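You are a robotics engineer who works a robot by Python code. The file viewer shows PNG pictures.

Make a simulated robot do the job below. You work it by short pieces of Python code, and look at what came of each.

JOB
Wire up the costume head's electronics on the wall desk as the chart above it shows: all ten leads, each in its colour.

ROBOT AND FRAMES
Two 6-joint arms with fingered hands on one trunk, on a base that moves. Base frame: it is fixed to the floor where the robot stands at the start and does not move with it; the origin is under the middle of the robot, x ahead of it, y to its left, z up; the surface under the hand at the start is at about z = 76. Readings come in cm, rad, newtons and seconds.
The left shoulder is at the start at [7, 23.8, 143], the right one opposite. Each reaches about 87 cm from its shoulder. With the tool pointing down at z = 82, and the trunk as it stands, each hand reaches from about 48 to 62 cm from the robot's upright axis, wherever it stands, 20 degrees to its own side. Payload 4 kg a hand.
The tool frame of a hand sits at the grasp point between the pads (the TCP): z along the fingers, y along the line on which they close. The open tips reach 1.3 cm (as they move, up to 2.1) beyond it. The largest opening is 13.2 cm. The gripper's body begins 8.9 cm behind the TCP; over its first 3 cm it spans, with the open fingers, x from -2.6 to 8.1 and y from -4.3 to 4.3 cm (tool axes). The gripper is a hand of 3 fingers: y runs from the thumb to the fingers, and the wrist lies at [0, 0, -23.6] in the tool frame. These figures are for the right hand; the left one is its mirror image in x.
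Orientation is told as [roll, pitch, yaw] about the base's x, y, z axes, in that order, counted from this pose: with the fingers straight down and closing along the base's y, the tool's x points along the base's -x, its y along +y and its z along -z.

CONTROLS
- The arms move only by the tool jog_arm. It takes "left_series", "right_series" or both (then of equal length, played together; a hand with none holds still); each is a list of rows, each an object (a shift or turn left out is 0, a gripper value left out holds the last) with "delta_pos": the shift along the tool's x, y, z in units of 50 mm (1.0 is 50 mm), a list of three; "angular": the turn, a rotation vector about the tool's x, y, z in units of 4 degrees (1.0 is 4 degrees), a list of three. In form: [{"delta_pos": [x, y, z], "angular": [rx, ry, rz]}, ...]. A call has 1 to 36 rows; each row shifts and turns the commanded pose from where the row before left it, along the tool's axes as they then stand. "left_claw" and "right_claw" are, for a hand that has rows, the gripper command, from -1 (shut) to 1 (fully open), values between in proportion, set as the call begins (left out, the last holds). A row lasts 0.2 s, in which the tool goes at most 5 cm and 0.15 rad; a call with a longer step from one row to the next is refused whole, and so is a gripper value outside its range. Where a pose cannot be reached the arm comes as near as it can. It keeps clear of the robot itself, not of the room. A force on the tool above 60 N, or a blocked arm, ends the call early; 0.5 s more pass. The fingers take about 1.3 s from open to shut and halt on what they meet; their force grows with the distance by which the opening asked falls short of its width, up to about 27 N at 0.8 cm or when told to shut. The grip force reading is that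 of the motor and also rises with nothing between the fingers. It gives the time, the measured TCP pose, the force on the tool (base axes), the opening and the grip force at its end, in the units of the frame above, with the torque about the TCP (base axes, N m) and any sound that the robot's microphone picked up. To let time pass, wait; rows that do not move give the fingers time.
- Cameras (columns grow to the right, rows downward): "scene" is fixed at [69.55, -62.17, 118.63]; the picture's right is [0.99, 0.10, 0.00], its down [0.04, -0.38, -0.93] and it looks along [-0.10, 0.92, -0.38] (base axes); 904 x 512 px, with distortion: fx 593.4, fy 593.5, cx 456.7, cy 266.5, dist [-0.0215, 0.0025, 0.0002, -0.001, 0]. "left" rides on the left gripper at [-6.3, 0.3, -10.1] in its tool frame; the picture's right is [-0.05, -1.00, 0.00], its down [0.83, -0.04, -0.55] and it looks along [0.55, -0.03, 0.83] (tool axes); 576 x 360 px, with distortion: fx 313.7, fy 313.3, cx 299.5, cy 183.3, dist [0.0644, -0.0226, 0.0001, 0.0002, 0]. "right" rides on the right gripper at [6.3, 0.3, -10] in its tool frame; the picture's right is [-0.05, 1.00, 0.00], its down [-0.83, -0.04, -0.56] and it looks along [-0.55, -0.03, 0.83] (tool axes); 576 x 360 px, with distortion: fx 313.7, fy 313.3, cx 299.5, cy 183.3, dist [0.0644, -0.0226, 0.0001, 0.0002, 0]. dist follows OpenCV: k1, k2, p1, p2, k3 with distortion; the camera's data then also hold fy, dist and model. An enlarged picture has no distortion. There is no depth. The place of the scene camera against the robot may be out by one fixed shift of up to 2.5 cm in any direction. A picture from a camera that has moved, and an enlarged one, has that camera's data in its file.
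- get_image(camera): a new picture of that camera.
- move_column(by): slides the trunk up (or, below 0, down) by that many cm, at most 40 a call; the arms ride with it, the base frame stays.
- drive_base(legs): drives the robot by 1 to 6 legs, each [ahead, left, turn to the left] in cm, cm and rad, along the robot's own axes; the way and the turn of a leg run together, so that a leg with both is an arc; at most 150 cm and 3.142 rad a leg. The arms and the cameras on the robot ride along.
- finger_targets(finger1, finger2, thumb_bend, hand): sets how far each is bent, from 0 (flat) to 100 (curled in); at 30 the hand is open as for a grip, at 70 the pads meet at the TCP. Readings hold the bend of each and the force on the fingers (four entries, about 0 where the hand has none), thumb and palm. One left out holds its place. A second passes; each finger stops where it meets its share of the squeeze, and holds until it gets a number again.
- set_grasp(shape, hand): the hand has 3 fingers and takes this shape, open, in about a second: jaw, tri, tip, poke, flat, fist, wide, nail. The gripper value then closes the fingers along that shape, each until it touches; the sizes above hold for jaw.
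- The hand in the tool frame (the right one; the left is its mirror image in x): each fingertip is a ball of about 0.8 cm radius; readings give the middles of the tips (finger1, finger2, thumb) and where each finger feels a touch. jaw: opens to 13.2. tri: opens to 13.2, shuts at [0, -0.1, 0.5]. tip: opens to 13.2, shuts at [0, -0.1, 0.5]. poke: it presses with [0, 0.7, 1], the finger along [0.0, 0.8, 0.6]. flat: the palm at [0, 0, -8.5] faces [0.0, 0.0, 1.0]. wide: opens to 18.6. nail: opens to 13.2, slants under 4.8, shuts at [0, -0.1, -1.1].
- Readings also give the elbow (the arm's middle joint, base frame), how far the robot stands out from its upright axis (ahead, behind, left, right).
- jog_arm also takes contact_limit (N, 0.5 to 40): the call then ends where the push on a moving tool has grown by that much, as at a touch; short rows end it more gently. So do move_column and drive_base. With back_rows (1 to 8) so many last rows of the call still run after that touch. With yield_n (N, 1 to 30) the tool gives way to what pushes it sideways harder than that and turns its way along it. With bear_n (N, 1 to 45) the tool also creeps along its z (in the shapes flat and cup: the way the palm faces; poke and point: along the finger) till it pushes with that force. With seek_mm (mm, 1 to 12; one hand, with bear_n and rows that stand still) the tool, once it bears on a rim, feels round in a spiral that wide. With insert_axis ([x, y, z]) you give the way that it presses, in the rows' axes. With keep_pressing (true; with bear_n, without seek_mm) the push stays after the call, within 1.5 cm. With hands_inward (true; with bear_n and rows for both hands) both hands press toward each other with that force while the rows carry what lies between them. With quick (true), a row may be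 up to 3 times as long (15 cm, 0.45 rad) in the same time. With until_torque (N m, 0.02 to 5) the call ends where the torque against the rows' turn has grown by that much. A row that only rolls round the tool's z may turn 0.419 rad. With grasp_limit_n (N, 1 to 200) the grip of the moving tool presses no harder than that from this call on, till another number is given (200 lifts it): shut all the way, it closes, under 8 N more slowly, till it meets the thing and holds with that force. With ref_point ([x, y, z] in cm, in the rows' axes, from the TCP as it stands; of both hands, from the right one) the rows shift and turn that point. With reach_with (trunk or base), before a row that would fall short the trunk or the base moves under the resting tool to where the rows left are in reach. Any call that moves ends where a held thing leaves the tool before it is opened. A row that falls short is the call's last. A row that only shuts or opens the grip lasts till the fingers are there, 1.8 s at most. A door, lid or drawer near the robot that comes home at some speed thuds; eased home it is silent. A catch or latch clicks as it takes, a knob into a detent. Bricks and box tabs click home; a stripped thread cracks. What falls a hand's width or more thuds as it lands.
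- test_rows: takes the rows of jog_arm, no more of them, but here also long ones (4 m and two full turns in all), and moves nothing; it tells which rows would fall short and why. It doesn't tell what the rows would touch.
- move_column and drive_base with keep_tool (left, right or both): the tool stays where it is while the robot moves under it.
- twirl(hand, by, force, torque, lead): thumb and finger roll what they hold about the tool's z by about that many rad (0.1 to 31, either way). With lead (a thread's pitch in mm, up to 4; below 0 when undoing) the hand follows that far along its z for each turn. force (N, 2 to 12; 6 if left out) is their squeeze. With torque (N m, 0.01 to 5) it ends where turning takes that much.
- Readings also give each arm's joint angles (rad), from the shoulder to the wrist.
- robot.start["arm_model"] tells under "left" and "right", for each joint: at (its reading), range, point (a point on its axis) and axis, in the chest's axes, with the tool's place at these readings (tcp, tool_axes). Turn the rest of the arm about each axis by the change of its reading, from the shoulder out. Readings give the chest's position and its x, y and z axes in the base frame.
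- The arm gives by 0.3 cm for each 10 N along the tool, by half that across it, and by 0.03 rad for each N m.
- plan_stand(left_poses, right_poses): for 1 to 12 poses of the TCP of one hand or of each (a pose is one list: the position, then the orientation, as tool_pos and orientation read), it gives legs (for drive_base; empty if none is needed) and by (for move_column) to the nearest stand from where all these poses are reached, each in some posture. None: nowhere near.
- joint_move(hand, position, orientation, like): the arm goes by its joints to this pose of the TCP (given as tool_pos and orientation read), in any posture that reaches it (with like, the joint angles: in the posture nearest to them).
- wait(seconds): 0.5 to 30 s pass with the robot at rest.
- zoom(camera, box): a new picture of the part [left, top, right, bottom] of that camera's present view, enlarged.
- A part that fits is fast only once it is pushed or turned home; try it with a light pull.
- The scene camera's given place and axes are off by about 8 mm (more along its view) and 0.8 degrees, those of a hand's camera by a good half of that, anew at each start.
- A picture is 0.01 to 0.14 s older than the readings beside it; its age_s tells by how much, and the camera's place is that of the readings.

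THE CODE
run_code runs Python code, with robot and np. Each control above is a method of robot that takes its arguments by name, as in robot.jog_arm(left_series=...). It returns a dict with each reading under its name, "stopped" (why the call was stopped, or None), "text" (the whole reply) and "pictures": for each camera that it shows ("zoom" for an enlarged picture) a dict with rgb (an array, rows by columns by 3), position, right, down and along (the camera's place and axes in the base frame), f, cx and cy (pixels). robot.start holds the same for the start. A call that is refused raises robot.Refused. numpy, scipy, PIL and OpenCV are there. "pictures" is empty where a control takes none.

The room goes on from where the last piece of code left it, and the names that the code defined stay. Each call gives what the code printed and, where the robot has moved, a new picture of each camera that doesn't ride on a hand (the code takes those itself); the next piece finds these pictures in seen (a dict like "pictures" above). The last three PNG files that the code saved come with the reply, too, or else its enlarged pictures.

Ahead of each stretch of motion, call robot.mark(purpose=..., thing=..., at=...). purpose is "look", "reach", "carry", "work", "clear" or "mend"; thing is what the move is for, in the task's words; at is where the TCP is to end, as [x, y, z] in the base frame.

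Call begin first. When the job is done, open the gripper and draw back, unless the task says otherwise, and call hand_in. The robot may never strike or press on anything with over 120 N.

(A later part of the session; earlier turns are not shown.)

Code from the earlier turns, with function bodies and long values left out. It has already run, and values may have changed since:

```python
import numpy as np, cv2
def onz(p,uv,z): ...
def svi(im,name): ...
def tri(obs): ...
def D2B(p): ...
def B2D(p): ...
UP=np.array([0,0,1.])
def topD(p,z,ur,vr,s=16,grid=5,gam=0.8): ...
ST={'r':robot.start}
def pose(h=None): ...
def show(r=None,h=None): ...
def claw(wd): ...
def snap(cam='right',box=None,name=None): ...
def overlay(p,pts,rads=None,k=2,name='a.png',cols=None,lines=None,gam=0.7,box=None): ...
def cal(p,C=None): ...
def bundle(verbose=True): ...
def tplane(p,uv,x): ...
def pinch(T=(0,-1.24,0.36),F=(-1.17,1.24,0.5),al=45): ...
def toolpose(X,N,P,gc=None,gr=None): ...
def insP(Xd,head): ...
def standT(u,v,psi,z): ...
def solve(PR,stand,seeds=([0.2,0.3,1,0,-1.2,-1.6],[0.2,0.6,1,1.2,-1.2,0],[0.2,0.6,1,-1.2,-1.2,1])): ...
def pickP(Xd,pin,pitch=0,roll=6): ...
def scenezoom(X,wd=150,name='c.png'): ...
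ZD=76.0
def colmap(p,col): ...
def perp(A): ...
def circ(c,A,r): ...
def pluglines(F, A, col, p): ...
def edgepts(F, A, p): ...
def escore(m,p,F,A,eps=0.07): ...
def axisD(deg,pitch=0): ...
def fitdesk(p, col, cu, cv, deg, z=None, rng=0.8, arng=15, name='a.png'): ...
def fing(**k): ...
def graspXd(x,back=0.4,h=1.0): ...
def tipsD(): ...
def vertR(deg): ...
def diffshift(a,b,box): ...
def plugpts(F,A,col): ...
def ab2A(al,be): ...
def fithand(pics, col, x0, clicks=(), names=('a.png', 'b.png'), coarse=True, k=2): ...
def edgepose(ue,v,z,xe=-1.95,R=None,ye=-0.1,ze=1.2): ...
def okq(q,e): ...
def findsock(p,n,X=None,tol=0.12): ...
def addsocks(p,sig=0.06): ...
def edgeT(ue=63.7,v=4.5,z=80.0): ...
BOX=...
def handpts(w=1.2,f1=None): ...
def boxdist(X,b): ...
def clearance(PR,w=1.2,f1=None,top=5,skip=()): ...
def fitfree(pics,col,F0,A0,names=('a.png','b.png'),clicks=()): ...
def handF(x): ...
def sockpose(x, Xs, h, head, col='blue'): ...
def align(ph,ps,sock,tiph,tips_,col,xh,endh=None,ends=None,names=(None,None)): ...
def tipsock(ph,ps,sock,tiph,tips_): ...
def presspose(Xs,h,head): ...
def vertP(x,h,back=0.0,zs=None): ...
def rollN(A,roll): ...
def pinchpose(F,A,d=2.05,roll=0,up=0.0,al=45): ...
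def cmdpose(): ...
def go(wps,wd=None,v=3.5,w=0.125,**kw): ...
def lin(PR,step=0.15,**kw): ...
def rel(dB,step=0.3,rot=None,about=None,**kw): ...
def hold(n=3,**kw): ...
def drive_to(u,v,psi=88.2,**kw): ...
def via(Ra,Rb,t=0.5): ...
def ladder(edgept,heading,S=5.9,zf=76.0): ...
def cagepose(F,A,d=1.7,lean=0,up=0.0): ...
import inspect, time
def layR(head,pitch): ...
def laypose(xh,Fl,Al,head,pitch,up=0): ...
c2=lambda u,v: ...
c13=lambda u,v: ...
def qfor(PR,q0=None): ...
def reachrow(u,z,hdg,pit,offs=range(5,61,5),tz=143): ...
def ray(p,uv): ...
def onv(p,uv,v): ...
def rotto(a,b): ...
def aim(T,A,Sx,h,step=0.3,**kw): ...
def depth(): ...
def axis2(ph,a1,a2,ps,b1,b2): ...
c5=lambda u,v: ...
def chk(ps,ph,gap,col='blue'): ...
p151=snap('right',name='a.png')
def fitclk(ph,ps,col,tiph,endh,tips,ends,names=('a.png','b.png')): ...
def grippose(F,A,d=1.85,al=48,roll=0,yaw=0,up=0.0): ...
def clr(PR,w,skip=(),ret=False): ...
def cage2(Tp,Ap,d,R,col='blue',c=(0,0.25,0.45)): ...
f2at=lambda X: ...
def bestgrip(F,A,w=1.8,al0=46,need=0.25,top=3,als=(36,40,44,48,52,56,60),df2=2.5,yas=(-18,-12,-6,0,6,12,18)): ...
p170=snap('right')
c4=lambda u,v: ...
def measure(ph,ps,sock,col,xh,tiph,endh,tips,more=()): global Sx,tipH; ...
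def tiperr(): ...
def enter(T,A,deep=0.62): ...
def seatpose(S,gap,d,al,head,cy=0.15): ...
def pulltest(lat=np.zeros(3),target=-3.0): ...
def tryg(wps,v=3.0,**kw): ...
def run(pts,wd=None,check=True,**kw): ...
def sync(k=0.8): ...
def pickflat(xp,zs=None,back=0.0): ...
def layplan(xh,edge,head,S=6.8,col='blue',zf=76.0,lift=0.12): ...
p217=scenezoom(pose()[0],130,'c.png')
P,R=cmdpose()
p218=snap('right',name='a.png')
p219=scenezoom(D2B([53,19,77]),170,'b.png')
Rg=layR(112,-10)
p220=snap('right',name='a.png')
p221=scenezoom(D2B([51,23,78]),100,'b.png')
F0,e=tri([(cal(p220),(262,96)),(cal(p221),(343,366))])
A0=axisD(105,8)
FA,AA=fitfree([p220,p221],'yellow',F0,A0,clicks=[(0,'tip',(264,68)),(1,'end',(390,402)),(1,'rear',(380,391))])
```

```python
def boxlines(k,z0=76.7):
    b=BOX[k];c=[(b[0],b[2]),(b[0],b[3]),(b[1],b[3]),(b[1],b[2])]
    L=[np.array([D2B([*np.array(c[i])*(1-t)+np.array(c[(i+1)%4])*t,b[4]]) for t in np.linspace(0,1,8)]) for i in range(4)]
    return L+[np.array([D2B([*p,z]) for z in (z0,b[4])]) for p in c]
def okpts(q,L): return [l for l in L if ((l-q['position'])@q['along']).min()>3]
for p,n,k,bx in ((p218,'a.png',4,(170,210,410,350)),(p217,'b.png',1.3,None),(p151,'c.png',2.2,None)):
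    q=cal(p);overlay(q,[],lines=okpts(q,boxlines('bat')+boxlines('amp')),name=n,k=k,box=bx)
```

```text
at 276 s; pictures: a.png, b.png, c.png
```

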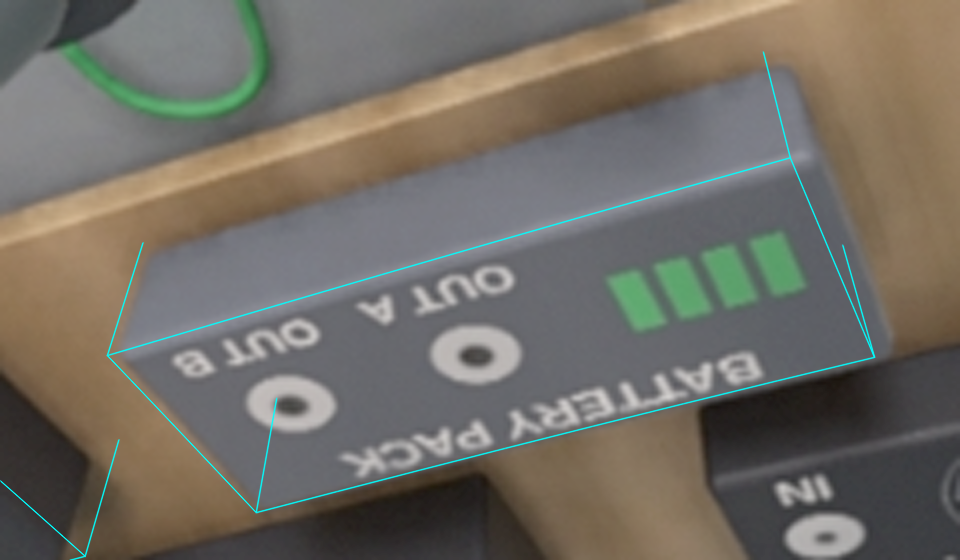

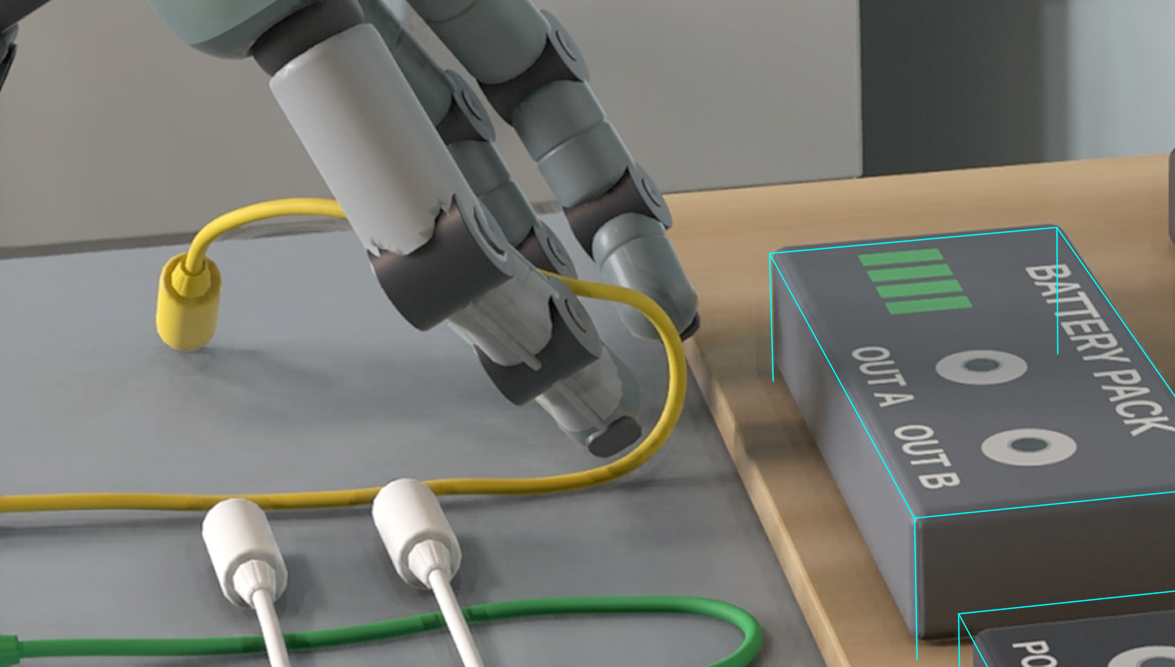

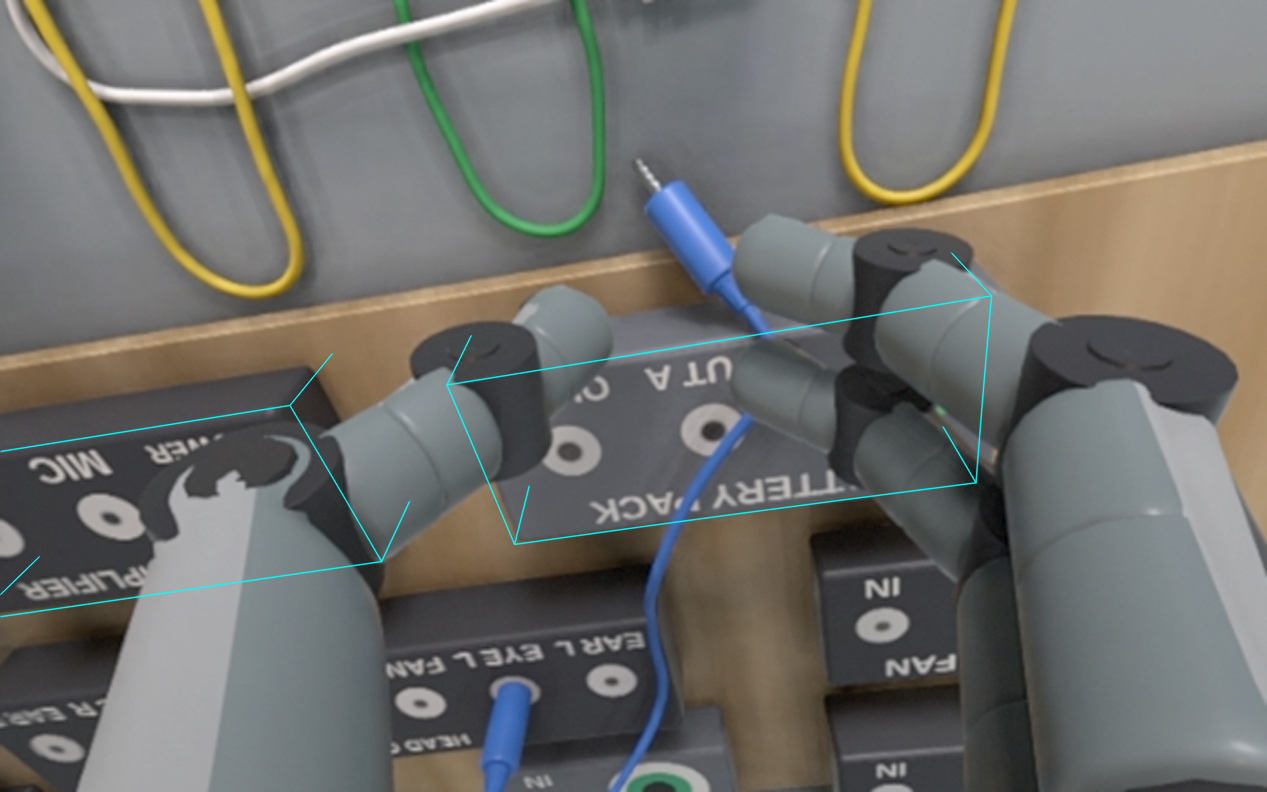

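```python
ca=lambda u,v:((u+.5)/4-.5+170,(v+.5)/4-.5+210)
cb=lambda u,v:((u+.5)/2.2-.5,(v+.5)/2.2-.5)
print('bat FL',B2D(onz(cal(p218),ca(813,152),79.43)[0]).round(2),B2D(onz(cal(p217),c13(771,247),79.43)[0]).round(2))
print('bat FR',B2D(onz(cal(p218),ca(110,353),79.43)[0]).round(2),B2D(onz(cal(p217),c13(919,516),79.43)[0]).round(2))
print('bat bottom FR',onv(p217,c13(922,640),4.65),'FL',onv(p217,c13(774,362),18.65))
print('amp FL',B2D(onz(cal(p151),cb(262,408),79.45)[0]).round(2),B2D(onz(cal(p217),c13(973,629),79.45)[0]).round(2))
p222=snap('scene',[440,270,640,490],'b.png')
svi(topD(cal(p222),79.45,(60,82),(-40,4),s=22,grid=2),'a.png')
svi(topD(cal(p170),79.43,(60,72),(8,22),s=50,grid=1),'c.png')
```

```text
bat FL [63.98 18.6  79.43] [64.06 18.53 79.43]
bat FR [63.92  4.69 79.43] [64.05  4.66 79.43]
bat bottom FR [64.06701713  4.65       77.04378451] FL [64.07266473 18.65       76.92277567]
amp FL [63.77 -0.34 79.45] [63.91 -0.25 79.45]
at 278 s; pictures: b.png, a.png, c.png
```

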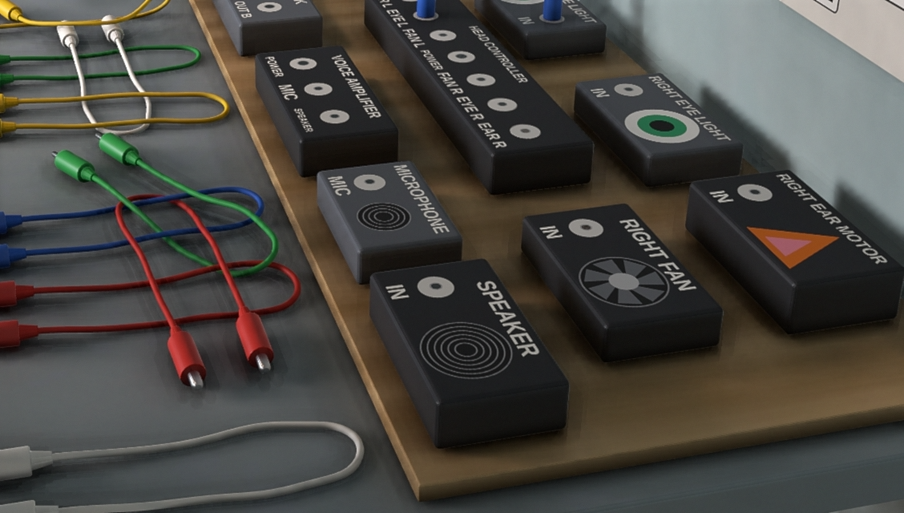

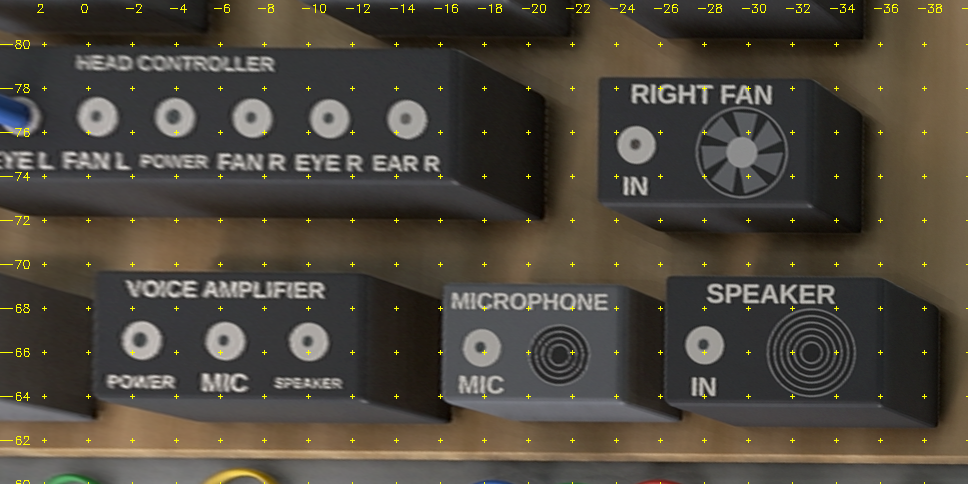

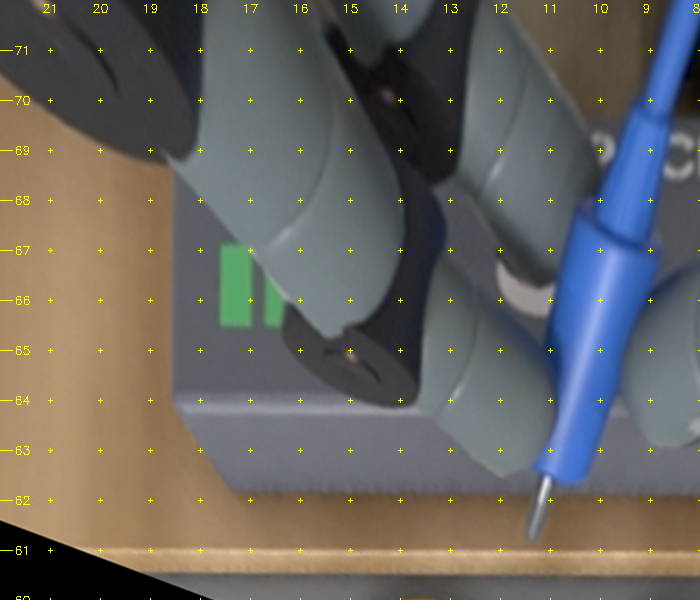

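```python
BOX.update(bat=(64.0,69.8,4.67,18.6,79.43),amp=(63.85,69.7,-12.6,-0.3,79.45),mic=(63.75,69.3,-23.7,-15.6,79.1),spk=(63.6,69.5,-36.1,-26.2,79.5),board=(62.7,89.5,-38,30.5,76.95),rfan=(72.9,78.7,-32.2,-22.5,79.1))
c=B2D(FA-AA*1.35);xp=np.array([c[0],c[1],102.3])
go([vertP(xp,3.3)],wd=1.5,v=1.5)
pickflat(xp)
robot.mark(purpose='carry',thing='yellow lead plug (to the battery corner, to pivot it in the fingers)',at=D2B([63.8,18.7,81.3]).tolist())
rel(UP*2.5,step=0.8)
p223=snap('right');p224=scenezoom(pose()[0],110,'c.png')
xh=fithand([p223,p224],'yellow',[0,0,0.65,84,0])
```

```text
t 281.9 stop None | D [48.9  20.32 79.68] o [-0.002, -0.002, -1.041] F [-0.3 -0.3 -0.1] w 1.54 gf 0.0 ff [0.1, 0.0, 0.0, 0.1, 0.0, 0.1] q [-0.1   0.29  1.48  0.29 -1.39  1.3 ]
   lag [ 0.05 -0.03 -0.09]
t 282.7 stop None | D [48.85 20.37 78.59] o [-0.001, -0.004, -1.039] F [-1.7  0.   0.1] w 1.61 gf 0.0 ff [0.0, 0.1, 0.0, 0.0, 0.0, 0.0] q [-0.09  0.28  1.44  0.28 -1.35  1.29]
   lag [-0.    0.02 -0.08]
t 284.2 stop stopped in row 4 (right hand): the force on the tool changed by as much as was asked; the commanded pose now lies on the row's line, as far along as the tool got | D [48.95 20.21 78.14] o [0.0, -0.004, -1.039] F [0.2 0.7 2.7] w 1.62 gf 0.0 ff [0.0, 2.7, 0.0, 0.0, 0.0, 0.0] q [-0.08  0.27  1.41  0.28 -1.34  1.28]
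plug in tool [ 0.17 -0.1   1.54]
t 284.7 stop None | D [48.97 20.21 78.16] o [0.0, -0.004, -1.039] F [ 1.6 -0.5  2.5] w 1.54 gf 0.0 ff [0.0, 2.9, 0.1, 0.0, 0.0, 0.0] q [-0.08  0.27  1.41  0.28 -1.34  1.28]
t 286.0 stop None | D [48.98 20.19 78.14] o [0.0, -0.004, -1.039] F [0.8 1.6 1.9] w 0.04 gf 5.3 ff [0.1, 2.2, 0.0, 0.0, 0.1, 0.0] q [-0.08  0.27  1.41  0.28 -1.34  1.28]
[[1.17, 0.6, 0.34], [-1.18, 1.31, 0.58], [0.03, -0.4, 0.34]] [None, [-1.12, 0.91, 1.09], None]
t 287.4 stop None | D [48.96 20.26 80.47] o [-0.001, -0.002, -1.039] F [-0.2  0.2 -0.1] w 0.0 gf 4.7 ff [0.0, 0.0, 0.0, 0.1, 0.0, 0.0] q [-0.1   0.3   1.51  0.3  -1.41  1.31]
   lag [-0.02  0.07 -0.17]
in hand [ -1.24   0.42  -0.16 148.4   -2.8 ] score [np.float64(0.18), np.float64(-0.0)] click 0.0
   tip s 0.67 dist 2.46 [2.09 0.25 1.27]
   tip s -0.56 dist 0.65 [0.32 0.54 0.17]
   tip s 0.26 dist 1.50 [ 1.15 -0.61  0.74]
at 287 s; pictures: scene, c.png, a.png, b.png
```

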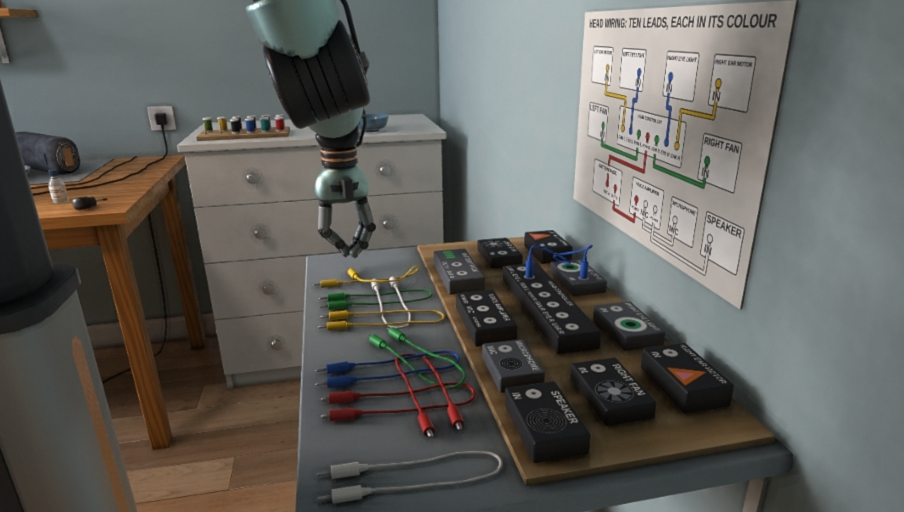

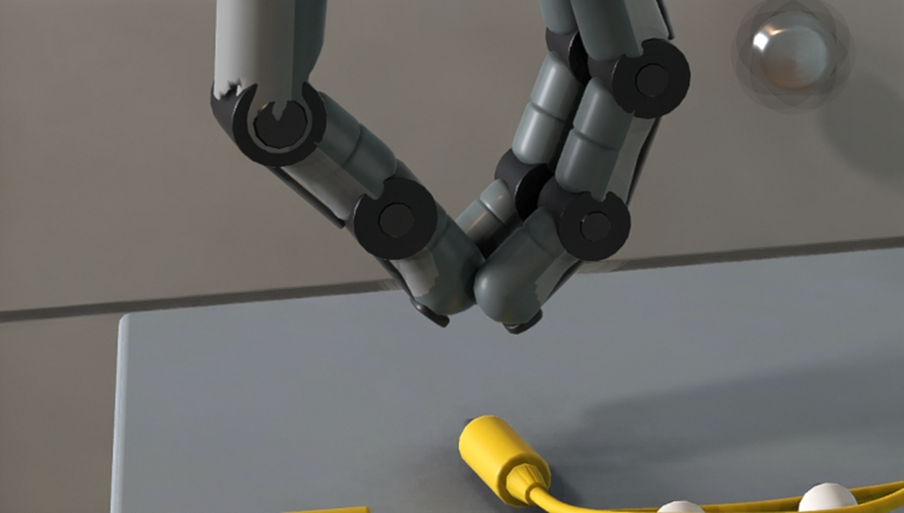

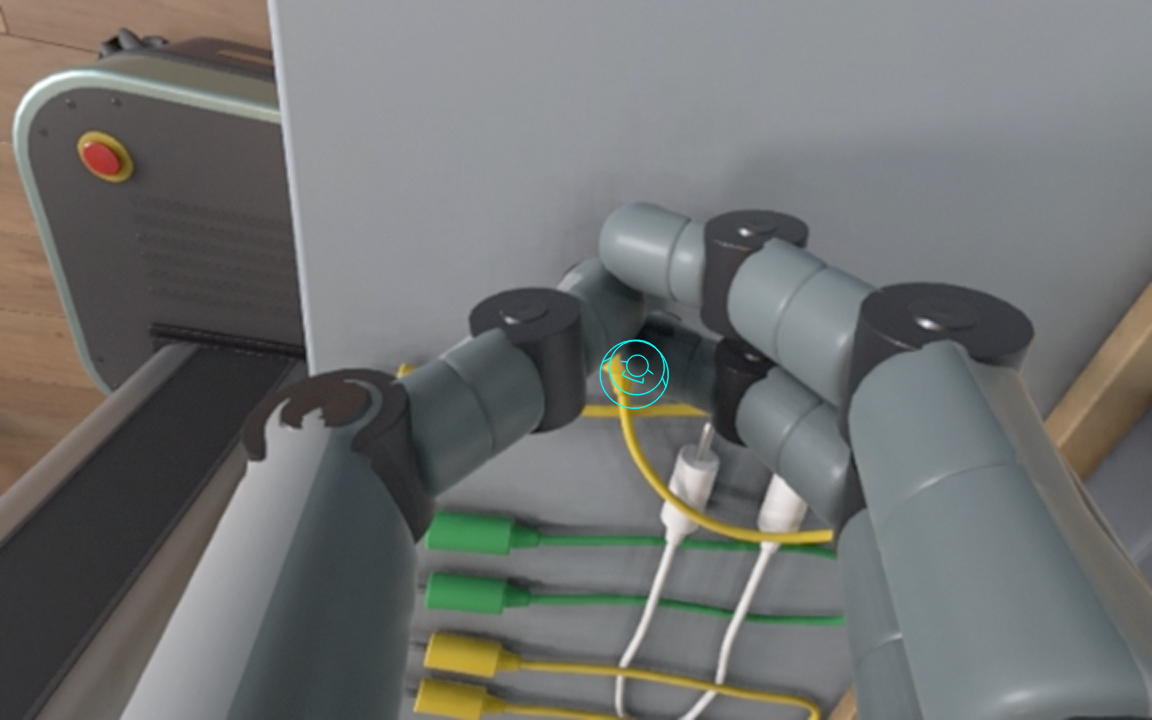

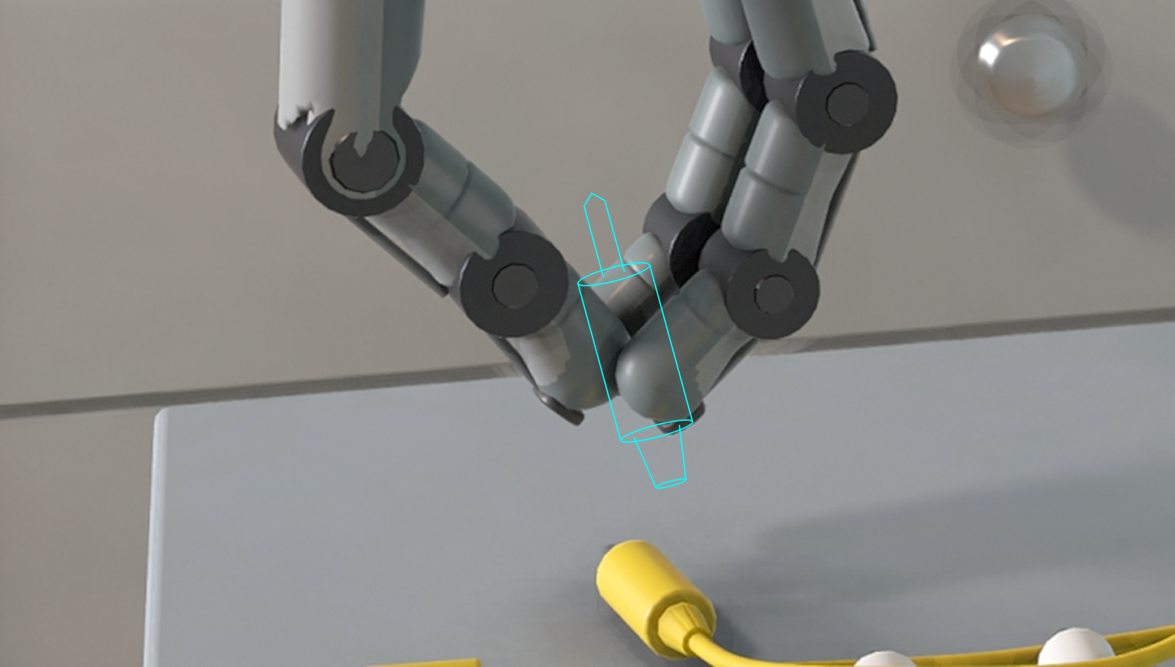

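```python
robot.mark(purpose='mend',thing='yellow lead plug (pick again)',at=D2B([49.6,19.3,77.4]).tolist())
hold(2,right_claw=claw(1.5))
time.sleep(1.0)
p225=snap('right');p226=scenezoom(D2B([52,17,77]),130,'b.png')
xp=fitdesk(p226,'yellow',49.7,19.3,107,rng=1.5,name=None)
xp=fitdesk(p225,'yellow',xp[0],xp[1],xp[2],rng=0.5,arng=7.5)
```

```text
t 288.6 stop None | D [48.95 20.27 80.44] o [-0.001, -0.002, -1.039] F [-0.3 -0.1  0.1] w 1.47 gf 0.0 ff [0.0, 0.0, 0.1, 0.0, 0.0, 0.2] q [-0.1   0.3   1.51  0.3  -1.41  1.31]
plug centre [ 49.61  18.18 104.96] score 0.53
plug centre [ 49.58  18.11 103.12] score 0.44
at 289 s; pictures: scene, b.png, a.png
```

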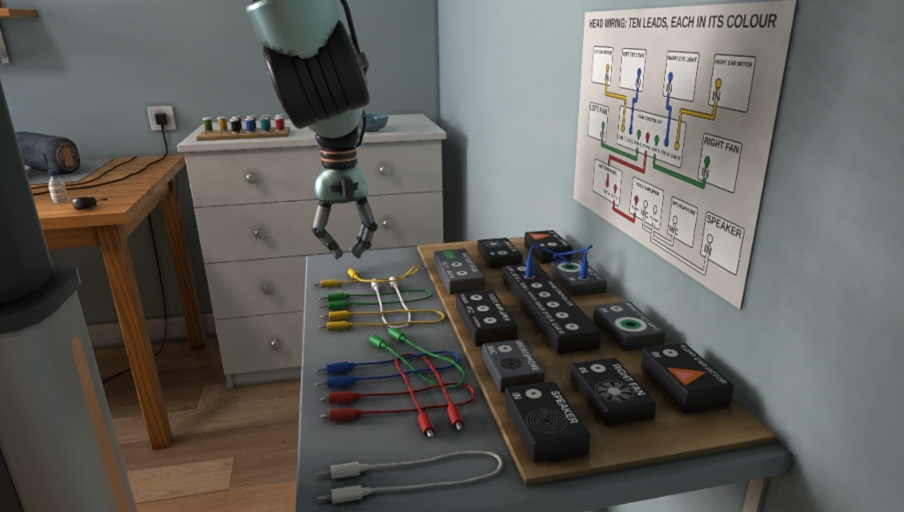

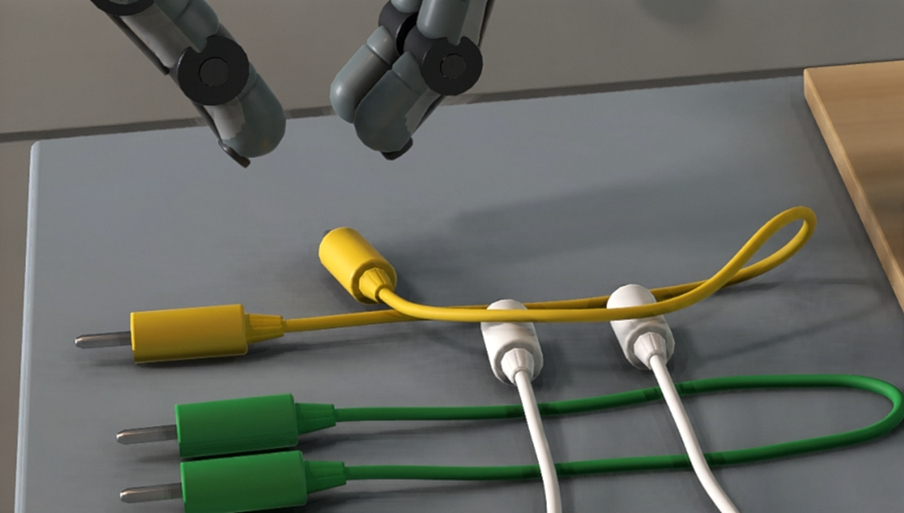

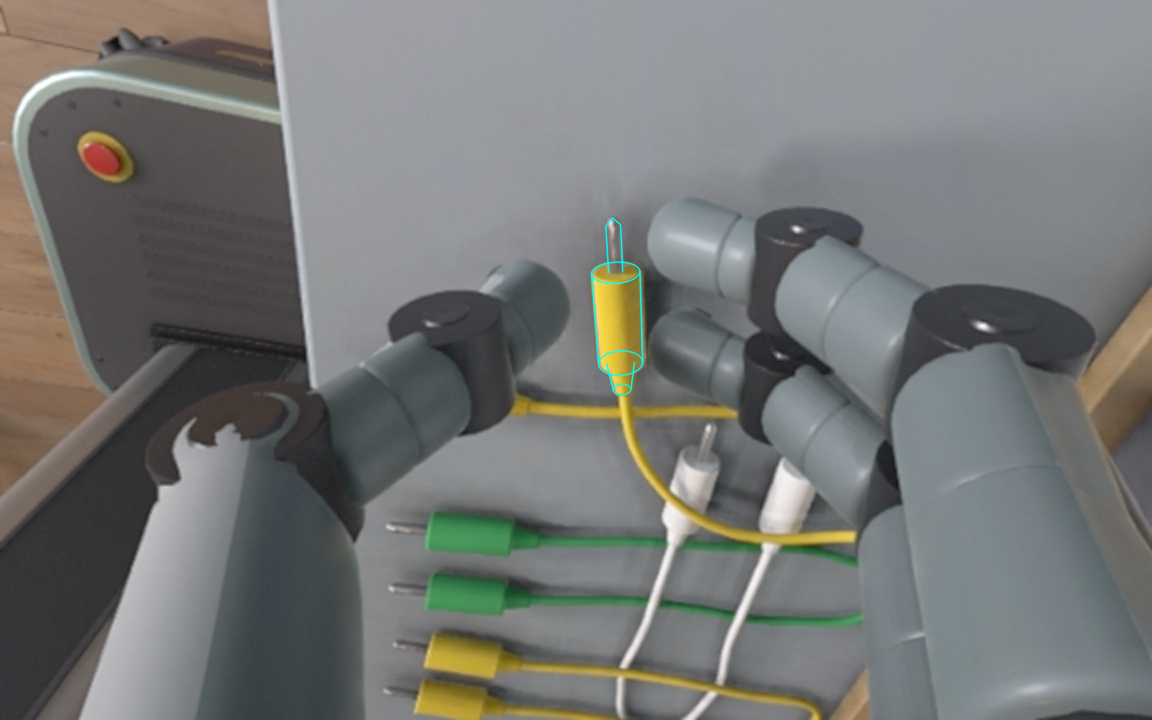

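```python
def pickflat(xp,col,zs=None,refit=True,back=0.0):
    zs_=ZD if zs is None else zs
    go([vertP(xp,2.3,back,zs)],v=1.0)
    if refit:
        x2=fitdesk(snap('right'),col,xp[0],xp[1],xp[2],z=zs_+0.6,rng=0.25,arng=0,name='/tmp/z.png')
        if np.linalg.norm(x2[:2]-xp[:2])>0.45 or abs(x2[2]-xp[2])>12: raise RuntimeError('plug moved')
        xp=x2
    P0,R0=cmdpose();P1,R1=vertP(xp,0.72,back,zs);Pm=P1+UP*(P0[2]-P1[2]-0.25)
    run([(Pm,R1)]+[(Pm+(P1-Pm)*t,R1) for t in (0.25,0.5,0.75,1)],contact_limit=4)
    P,R=pose();c=R.T@(D2B([xp[0],xp[1],zs_+0.6])-P);print('plug in tool',c.round(2))
    if c[2]>1.15: raise RuntimeError('stopped high')
    hold(2,bear_n=3)
    hold(1,right_claw=-1,grasp_limit_n=5,bear_n=3)
    print(ST['r']['right_fingertips'],ST['r'].get('right_touch'))
    if min(ST['r']['right_finger forces'][:2])<0.5: raise RuntimeError('no grip')
pickflat(xp,'yellow')
robot.mark(purpose='carry',thing='yellow lead plug (to the battery corner, to pivot it in the fingers)',at=D2B([63.8,18.7,81.3]).tolist())
rel(UP*2.5,step=0.8)
p227=snap('right');p228=scenezoom(pose()[0],110,'c.png')
xh=fithand([p227,p228],'yellow',[0,0,0.85,90,0])
```

```text
t 289.8 stop None | D [49.46 18.35 78.73] o [0.003, 0.002, -1.032] F [-0.2  0.5 -0.3] w 1.47 gf 0.2 ff [0.1, 0.1, 0.0, 0.0, 0.0, 0.0] q [-0.16  0.31  1.5   0.31 -1.34  1.3 ]
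   lag [-0.15  0.24 -0.04]
plug centre [ 49.59  18.15 104.39] score 0.50
t 291.4 stop stopped in row 5 (right hand): the force on the tool changed by as much as was asked; the commanded pose now lies on the row's line, as far along as the tool got | D [49.65 18.08 77.47] o [-0.001, 0.003, -1.01] F [ 0.5 -0.4 -0.2] w 1.51 gf 0.0 ff [0.2, 0.0, 0.1, 0.0, 0.0, 0.0] q [-0.15  0.3   1.45  0.31 -1.3   1.26]
plug in tool [ 0.08 -0.04  0.87]
t 292.4 stop None | D [49.69 18.04 77.43] o [0.001, 0.004, -1.009] F [-0.2  0.5  3.9] w 1.55 gf 0.2 ff [0.8, 1.4, 0.0, 0.0, 2.0, 0.1] q [-0.15  0.3   1.44  0.31 -1.3   1.25]
t 293.1 stop None | D [49.56 18.02 77.42] o [0.001, 0.002, -1.009] F [-0.5 -1.2  3.7] w 0.9 gf 4.7 ff [1.3, 1.7, 0.0, 0.1, 5.2, 0.0] q [-0.15  0.3   1.44  0.31 -1.3   1.25]
[[1.18, 1.12, 0.52], [-1.21, 1.04, 0.49], [0.01, -1.54, 0.43]] [[1.1, 0.59, 0.94], [-1.22, 0.7, 1.06], [-0.08, -1.46, 1.19]]
t 294.3 stop None | D [49.63 18.08 79.92] o [-0.002, 0.005, -1.011] F [0.6 0.3 0. ] w 0.98 gf 5.2 ff [1.7, 2.0, 0.0, 0.1, 3.8, 0.1] q [-0.17  0.33  1.54  0.33 -1.37  1.29]
   lag [0.06 0.06 0.  ]
in hand [-6.000e-02 -7.000e-02  8.100e-01  8.855e+01 -6.200e-01] score [np.float64(0.45), np.float64(0.34)] click 0.0
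   tip s 1.25 dist 1.32 [ 0.02  1.28 -0.35]
   tip s -1.15 dist 1.28 [ 0.02  1.25 -0.26]
   tip s 0.09 dist 1.37 [-0.   -1.3  -0.43]
at 294 s; pictures: scene, c.png, a.png, b.png
```

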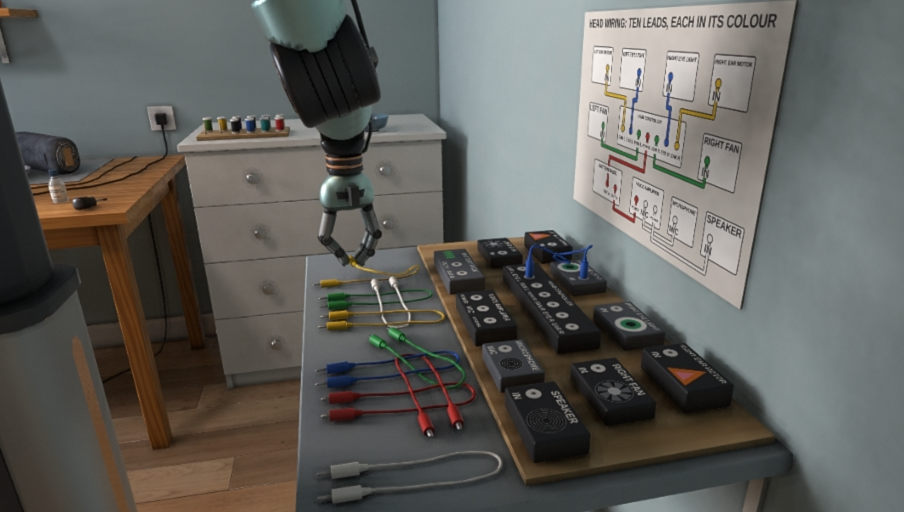

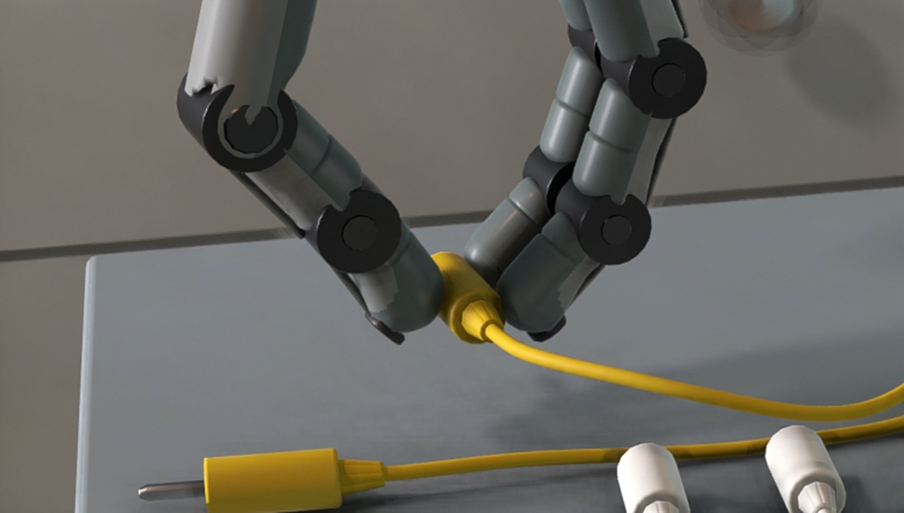

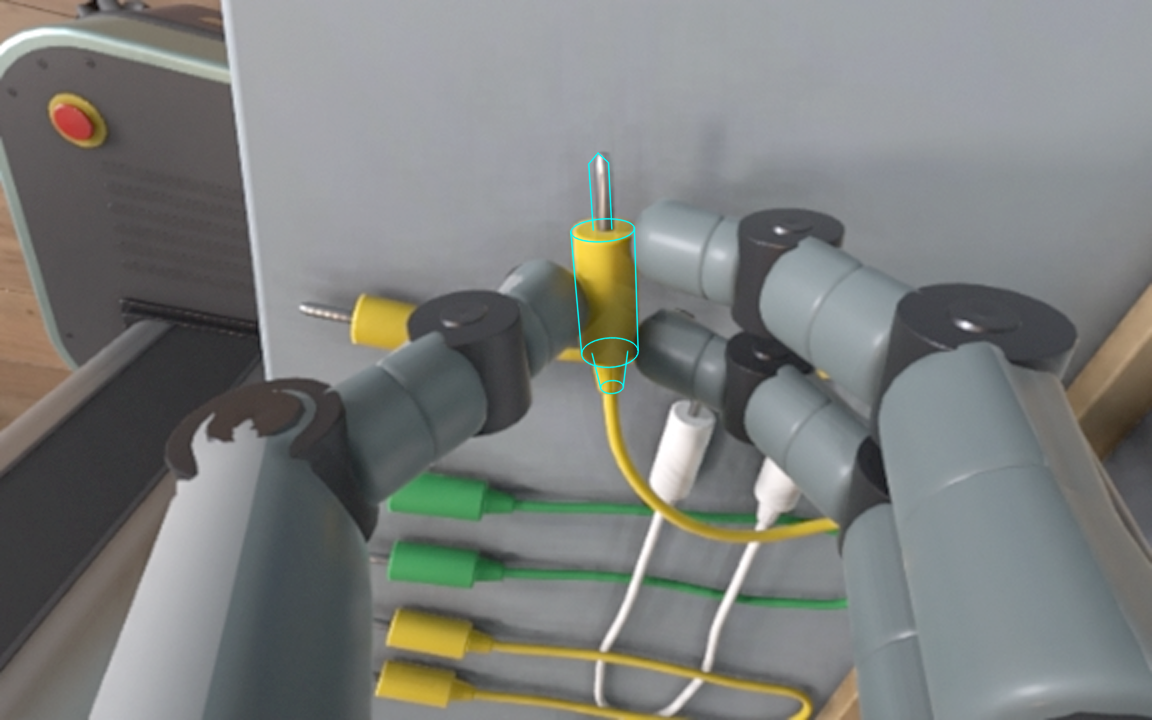

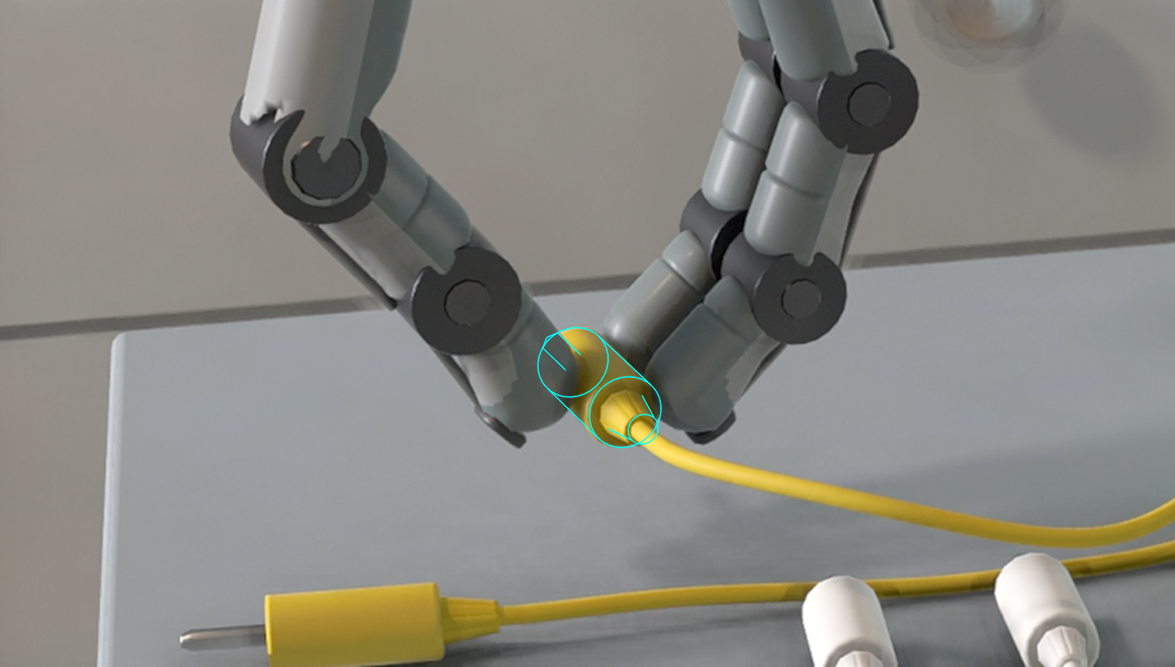

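```python
ph=snap('right',name='a.png'); ps=snap('scene',name='b.png')
show();print(ST['r']['right_fingertips'])
```

```text
t 294.3 stop None | D [49.63 18.08 79.92] o [-0.002, 0.005, -1.011] F [0.6 0.3 0. ] w 0.98 gf 5.2 ff [1.7, 2.0, 0.0, 0.1, 3.8, 0.1] q [-0.17  0.33  1.54  0.33 -1.37  1.29]
[[1.21, 1.19, 0.5], [-1.19, 1.19, 0.52], [0.03, -1.37, 0.39]]
at 294 s; pictures: a.png, b.png
```

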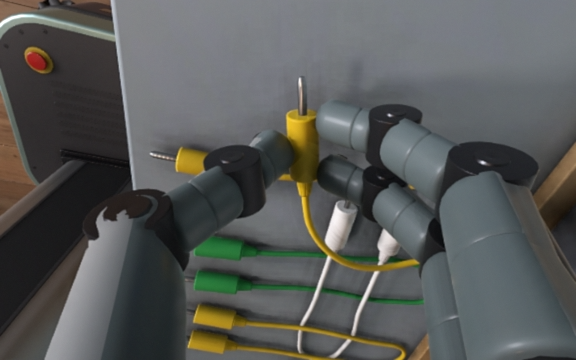

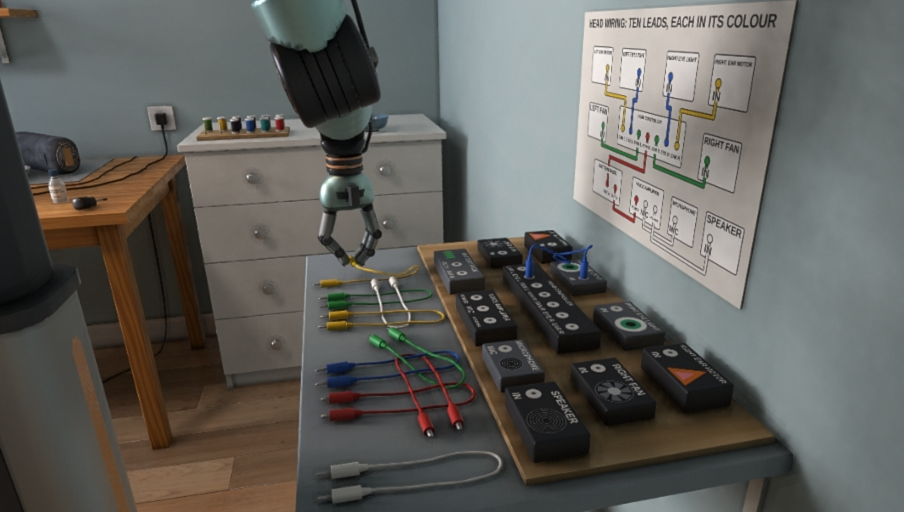

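```python
def cornerpose(C,a,head):
    R=vertR(head);return C-R@np.array(a,float),R
Cb=D2B([64.0,18.6,79.43])
PRh=cornerpose(Cb,(-0.3,-0.1,2.0),155)
robot.mark(purpose='carry',thing='yellow lead plug',at=PRh[0].round(1).tolist())
wps=[(D2B([52.5,18.6,84.5]),vertR(120)),(D2B([61.5,19.0,85.5]),vertR(150)),PRh]
r=tryg(wps,v=2.5)
ph=snap('right',name='a.png');ps=scenezoom(Cb+UP*1,150,'b.png')
q=cal(ph);overlay(q,[Cb],lines=boxlines('bat'),name='a.png')
q=cal(ps);overlay(q,[Cb],lines=boxlines('bat'),name='b.png',k=1.3)
print(ST['r']['right_fingertips'])
```

```text
sim n 10 err 0.00 marg [0.97 0.75 0.86 2.18 0.54 1.77] maxdq 0.14 min|q5| 1.27 qend [-0.08  0.63  1.3   0.66 -1.27  0.24]
min clr (np.float64(1.9246817551564037), ('f2nail', 'bat'))
t 296.7 stop None | D [63.64 19.01 81.23] o [-0.002, 0.006, -0.119] F [-0.1  0.4  0.2] w 0.93 gf 5.1 ff [1.7, 2.4, 0.0, 0.0, 4.2, 0.0] q [-0.08  0.63  1.29  0.66 -1.26  0.23]
   lag [-0.13  0.19 -0.2 ]
[[1.21, 1.19, 0.5], [-1.21, 1.05, 0.51], [0.03, -1.37, 0.39]]
at 297 s; pictures: scene, a.png, b.png
```

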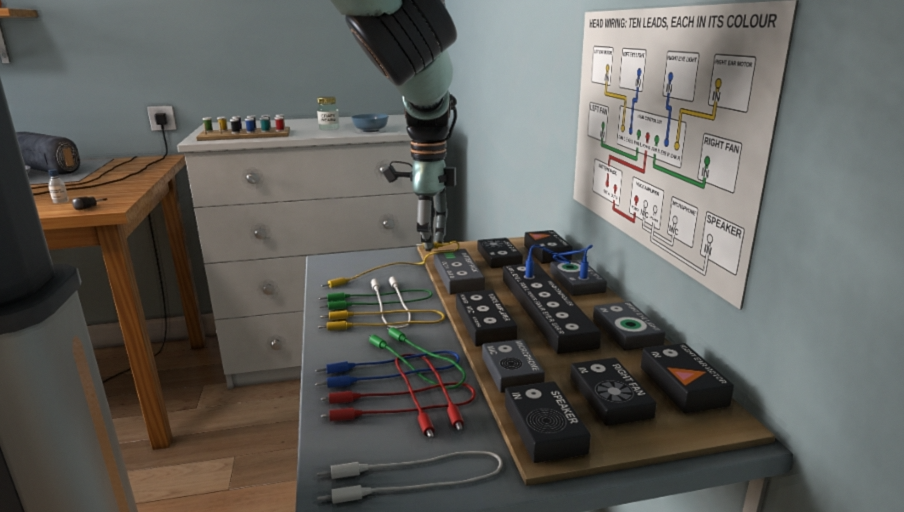

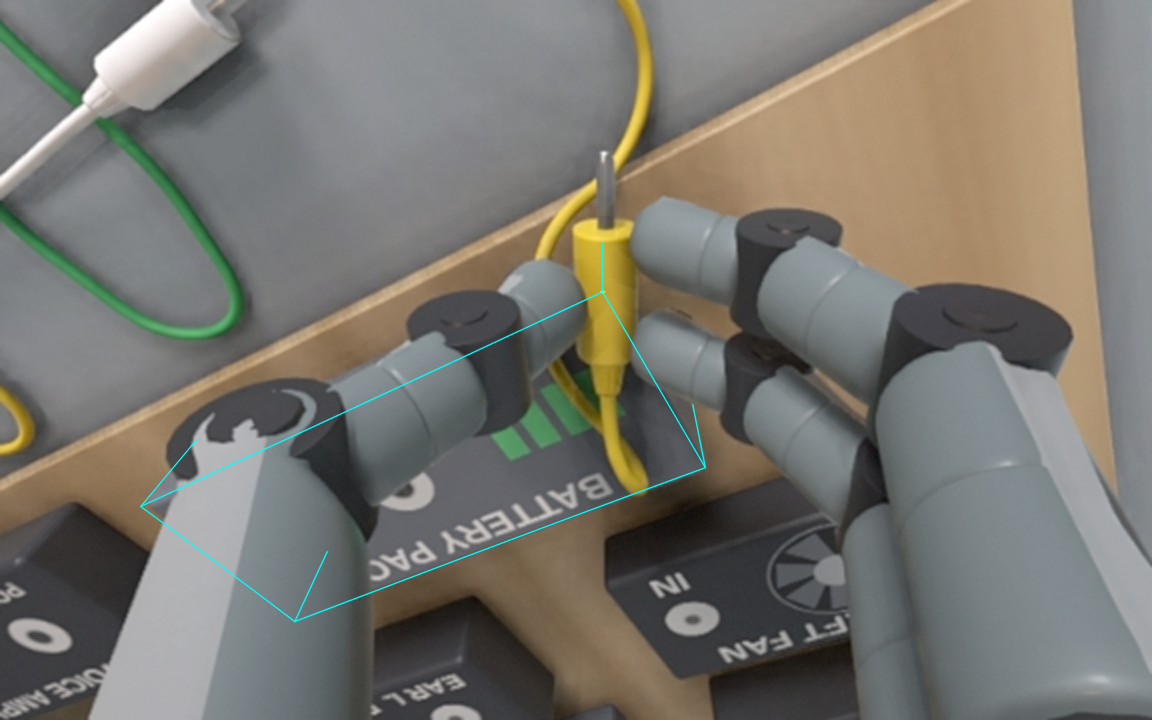

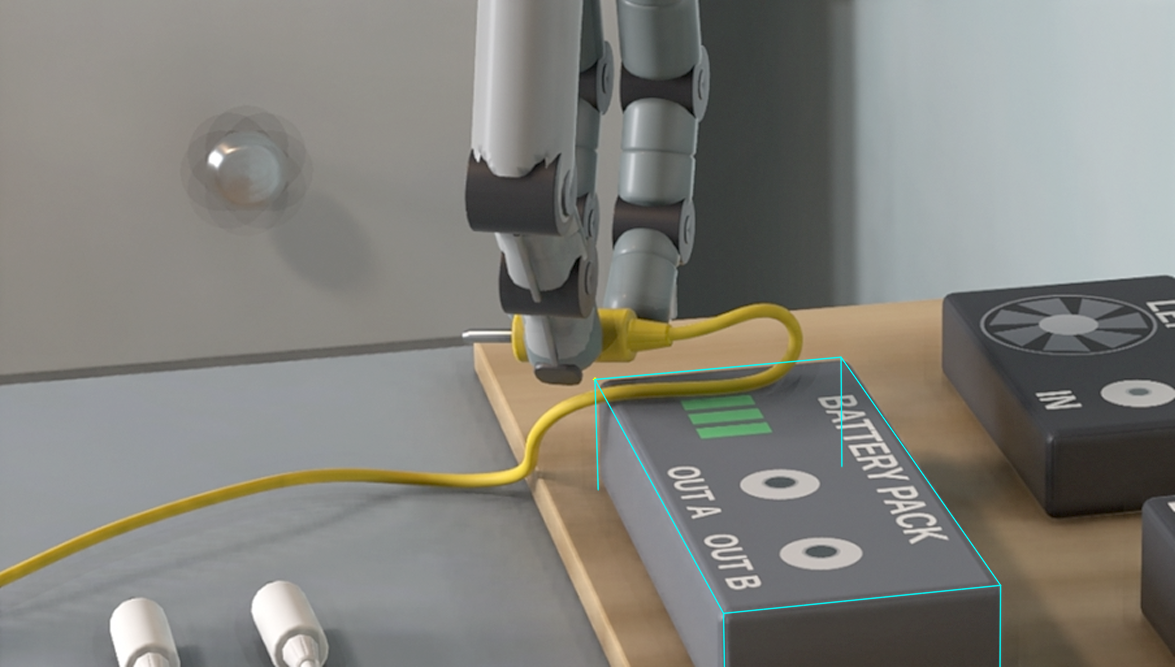

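```python
xh=fithand([ph,ps],'yellow',xh,clicks=[(0,'tip',c2(605,152)),(1,'tip',c13(462,336))])
P,R=pose();print('corner in tool',(R.T@(Cb-P)).round(2))
```

```text
in hand [-7.000e-02 -1.200e-01  7.200e-01  8.474e+01  2.650e+00] score [np.float64(0.28), np.float64(0.26)] click 0.03
   tip s 1.31 dist 1.30 [-0.03  1.25 -0.34]
   tip s -1.10 dist 1.23 [-0.05  1.22 -0.11]
   tip s 0.01 dist 1.30 [ 0.09 -1.25 -0.34]
corner in tool [-0.51 -0.21  1.8 ]
at 297 s; pictures: a.png, b.png
```

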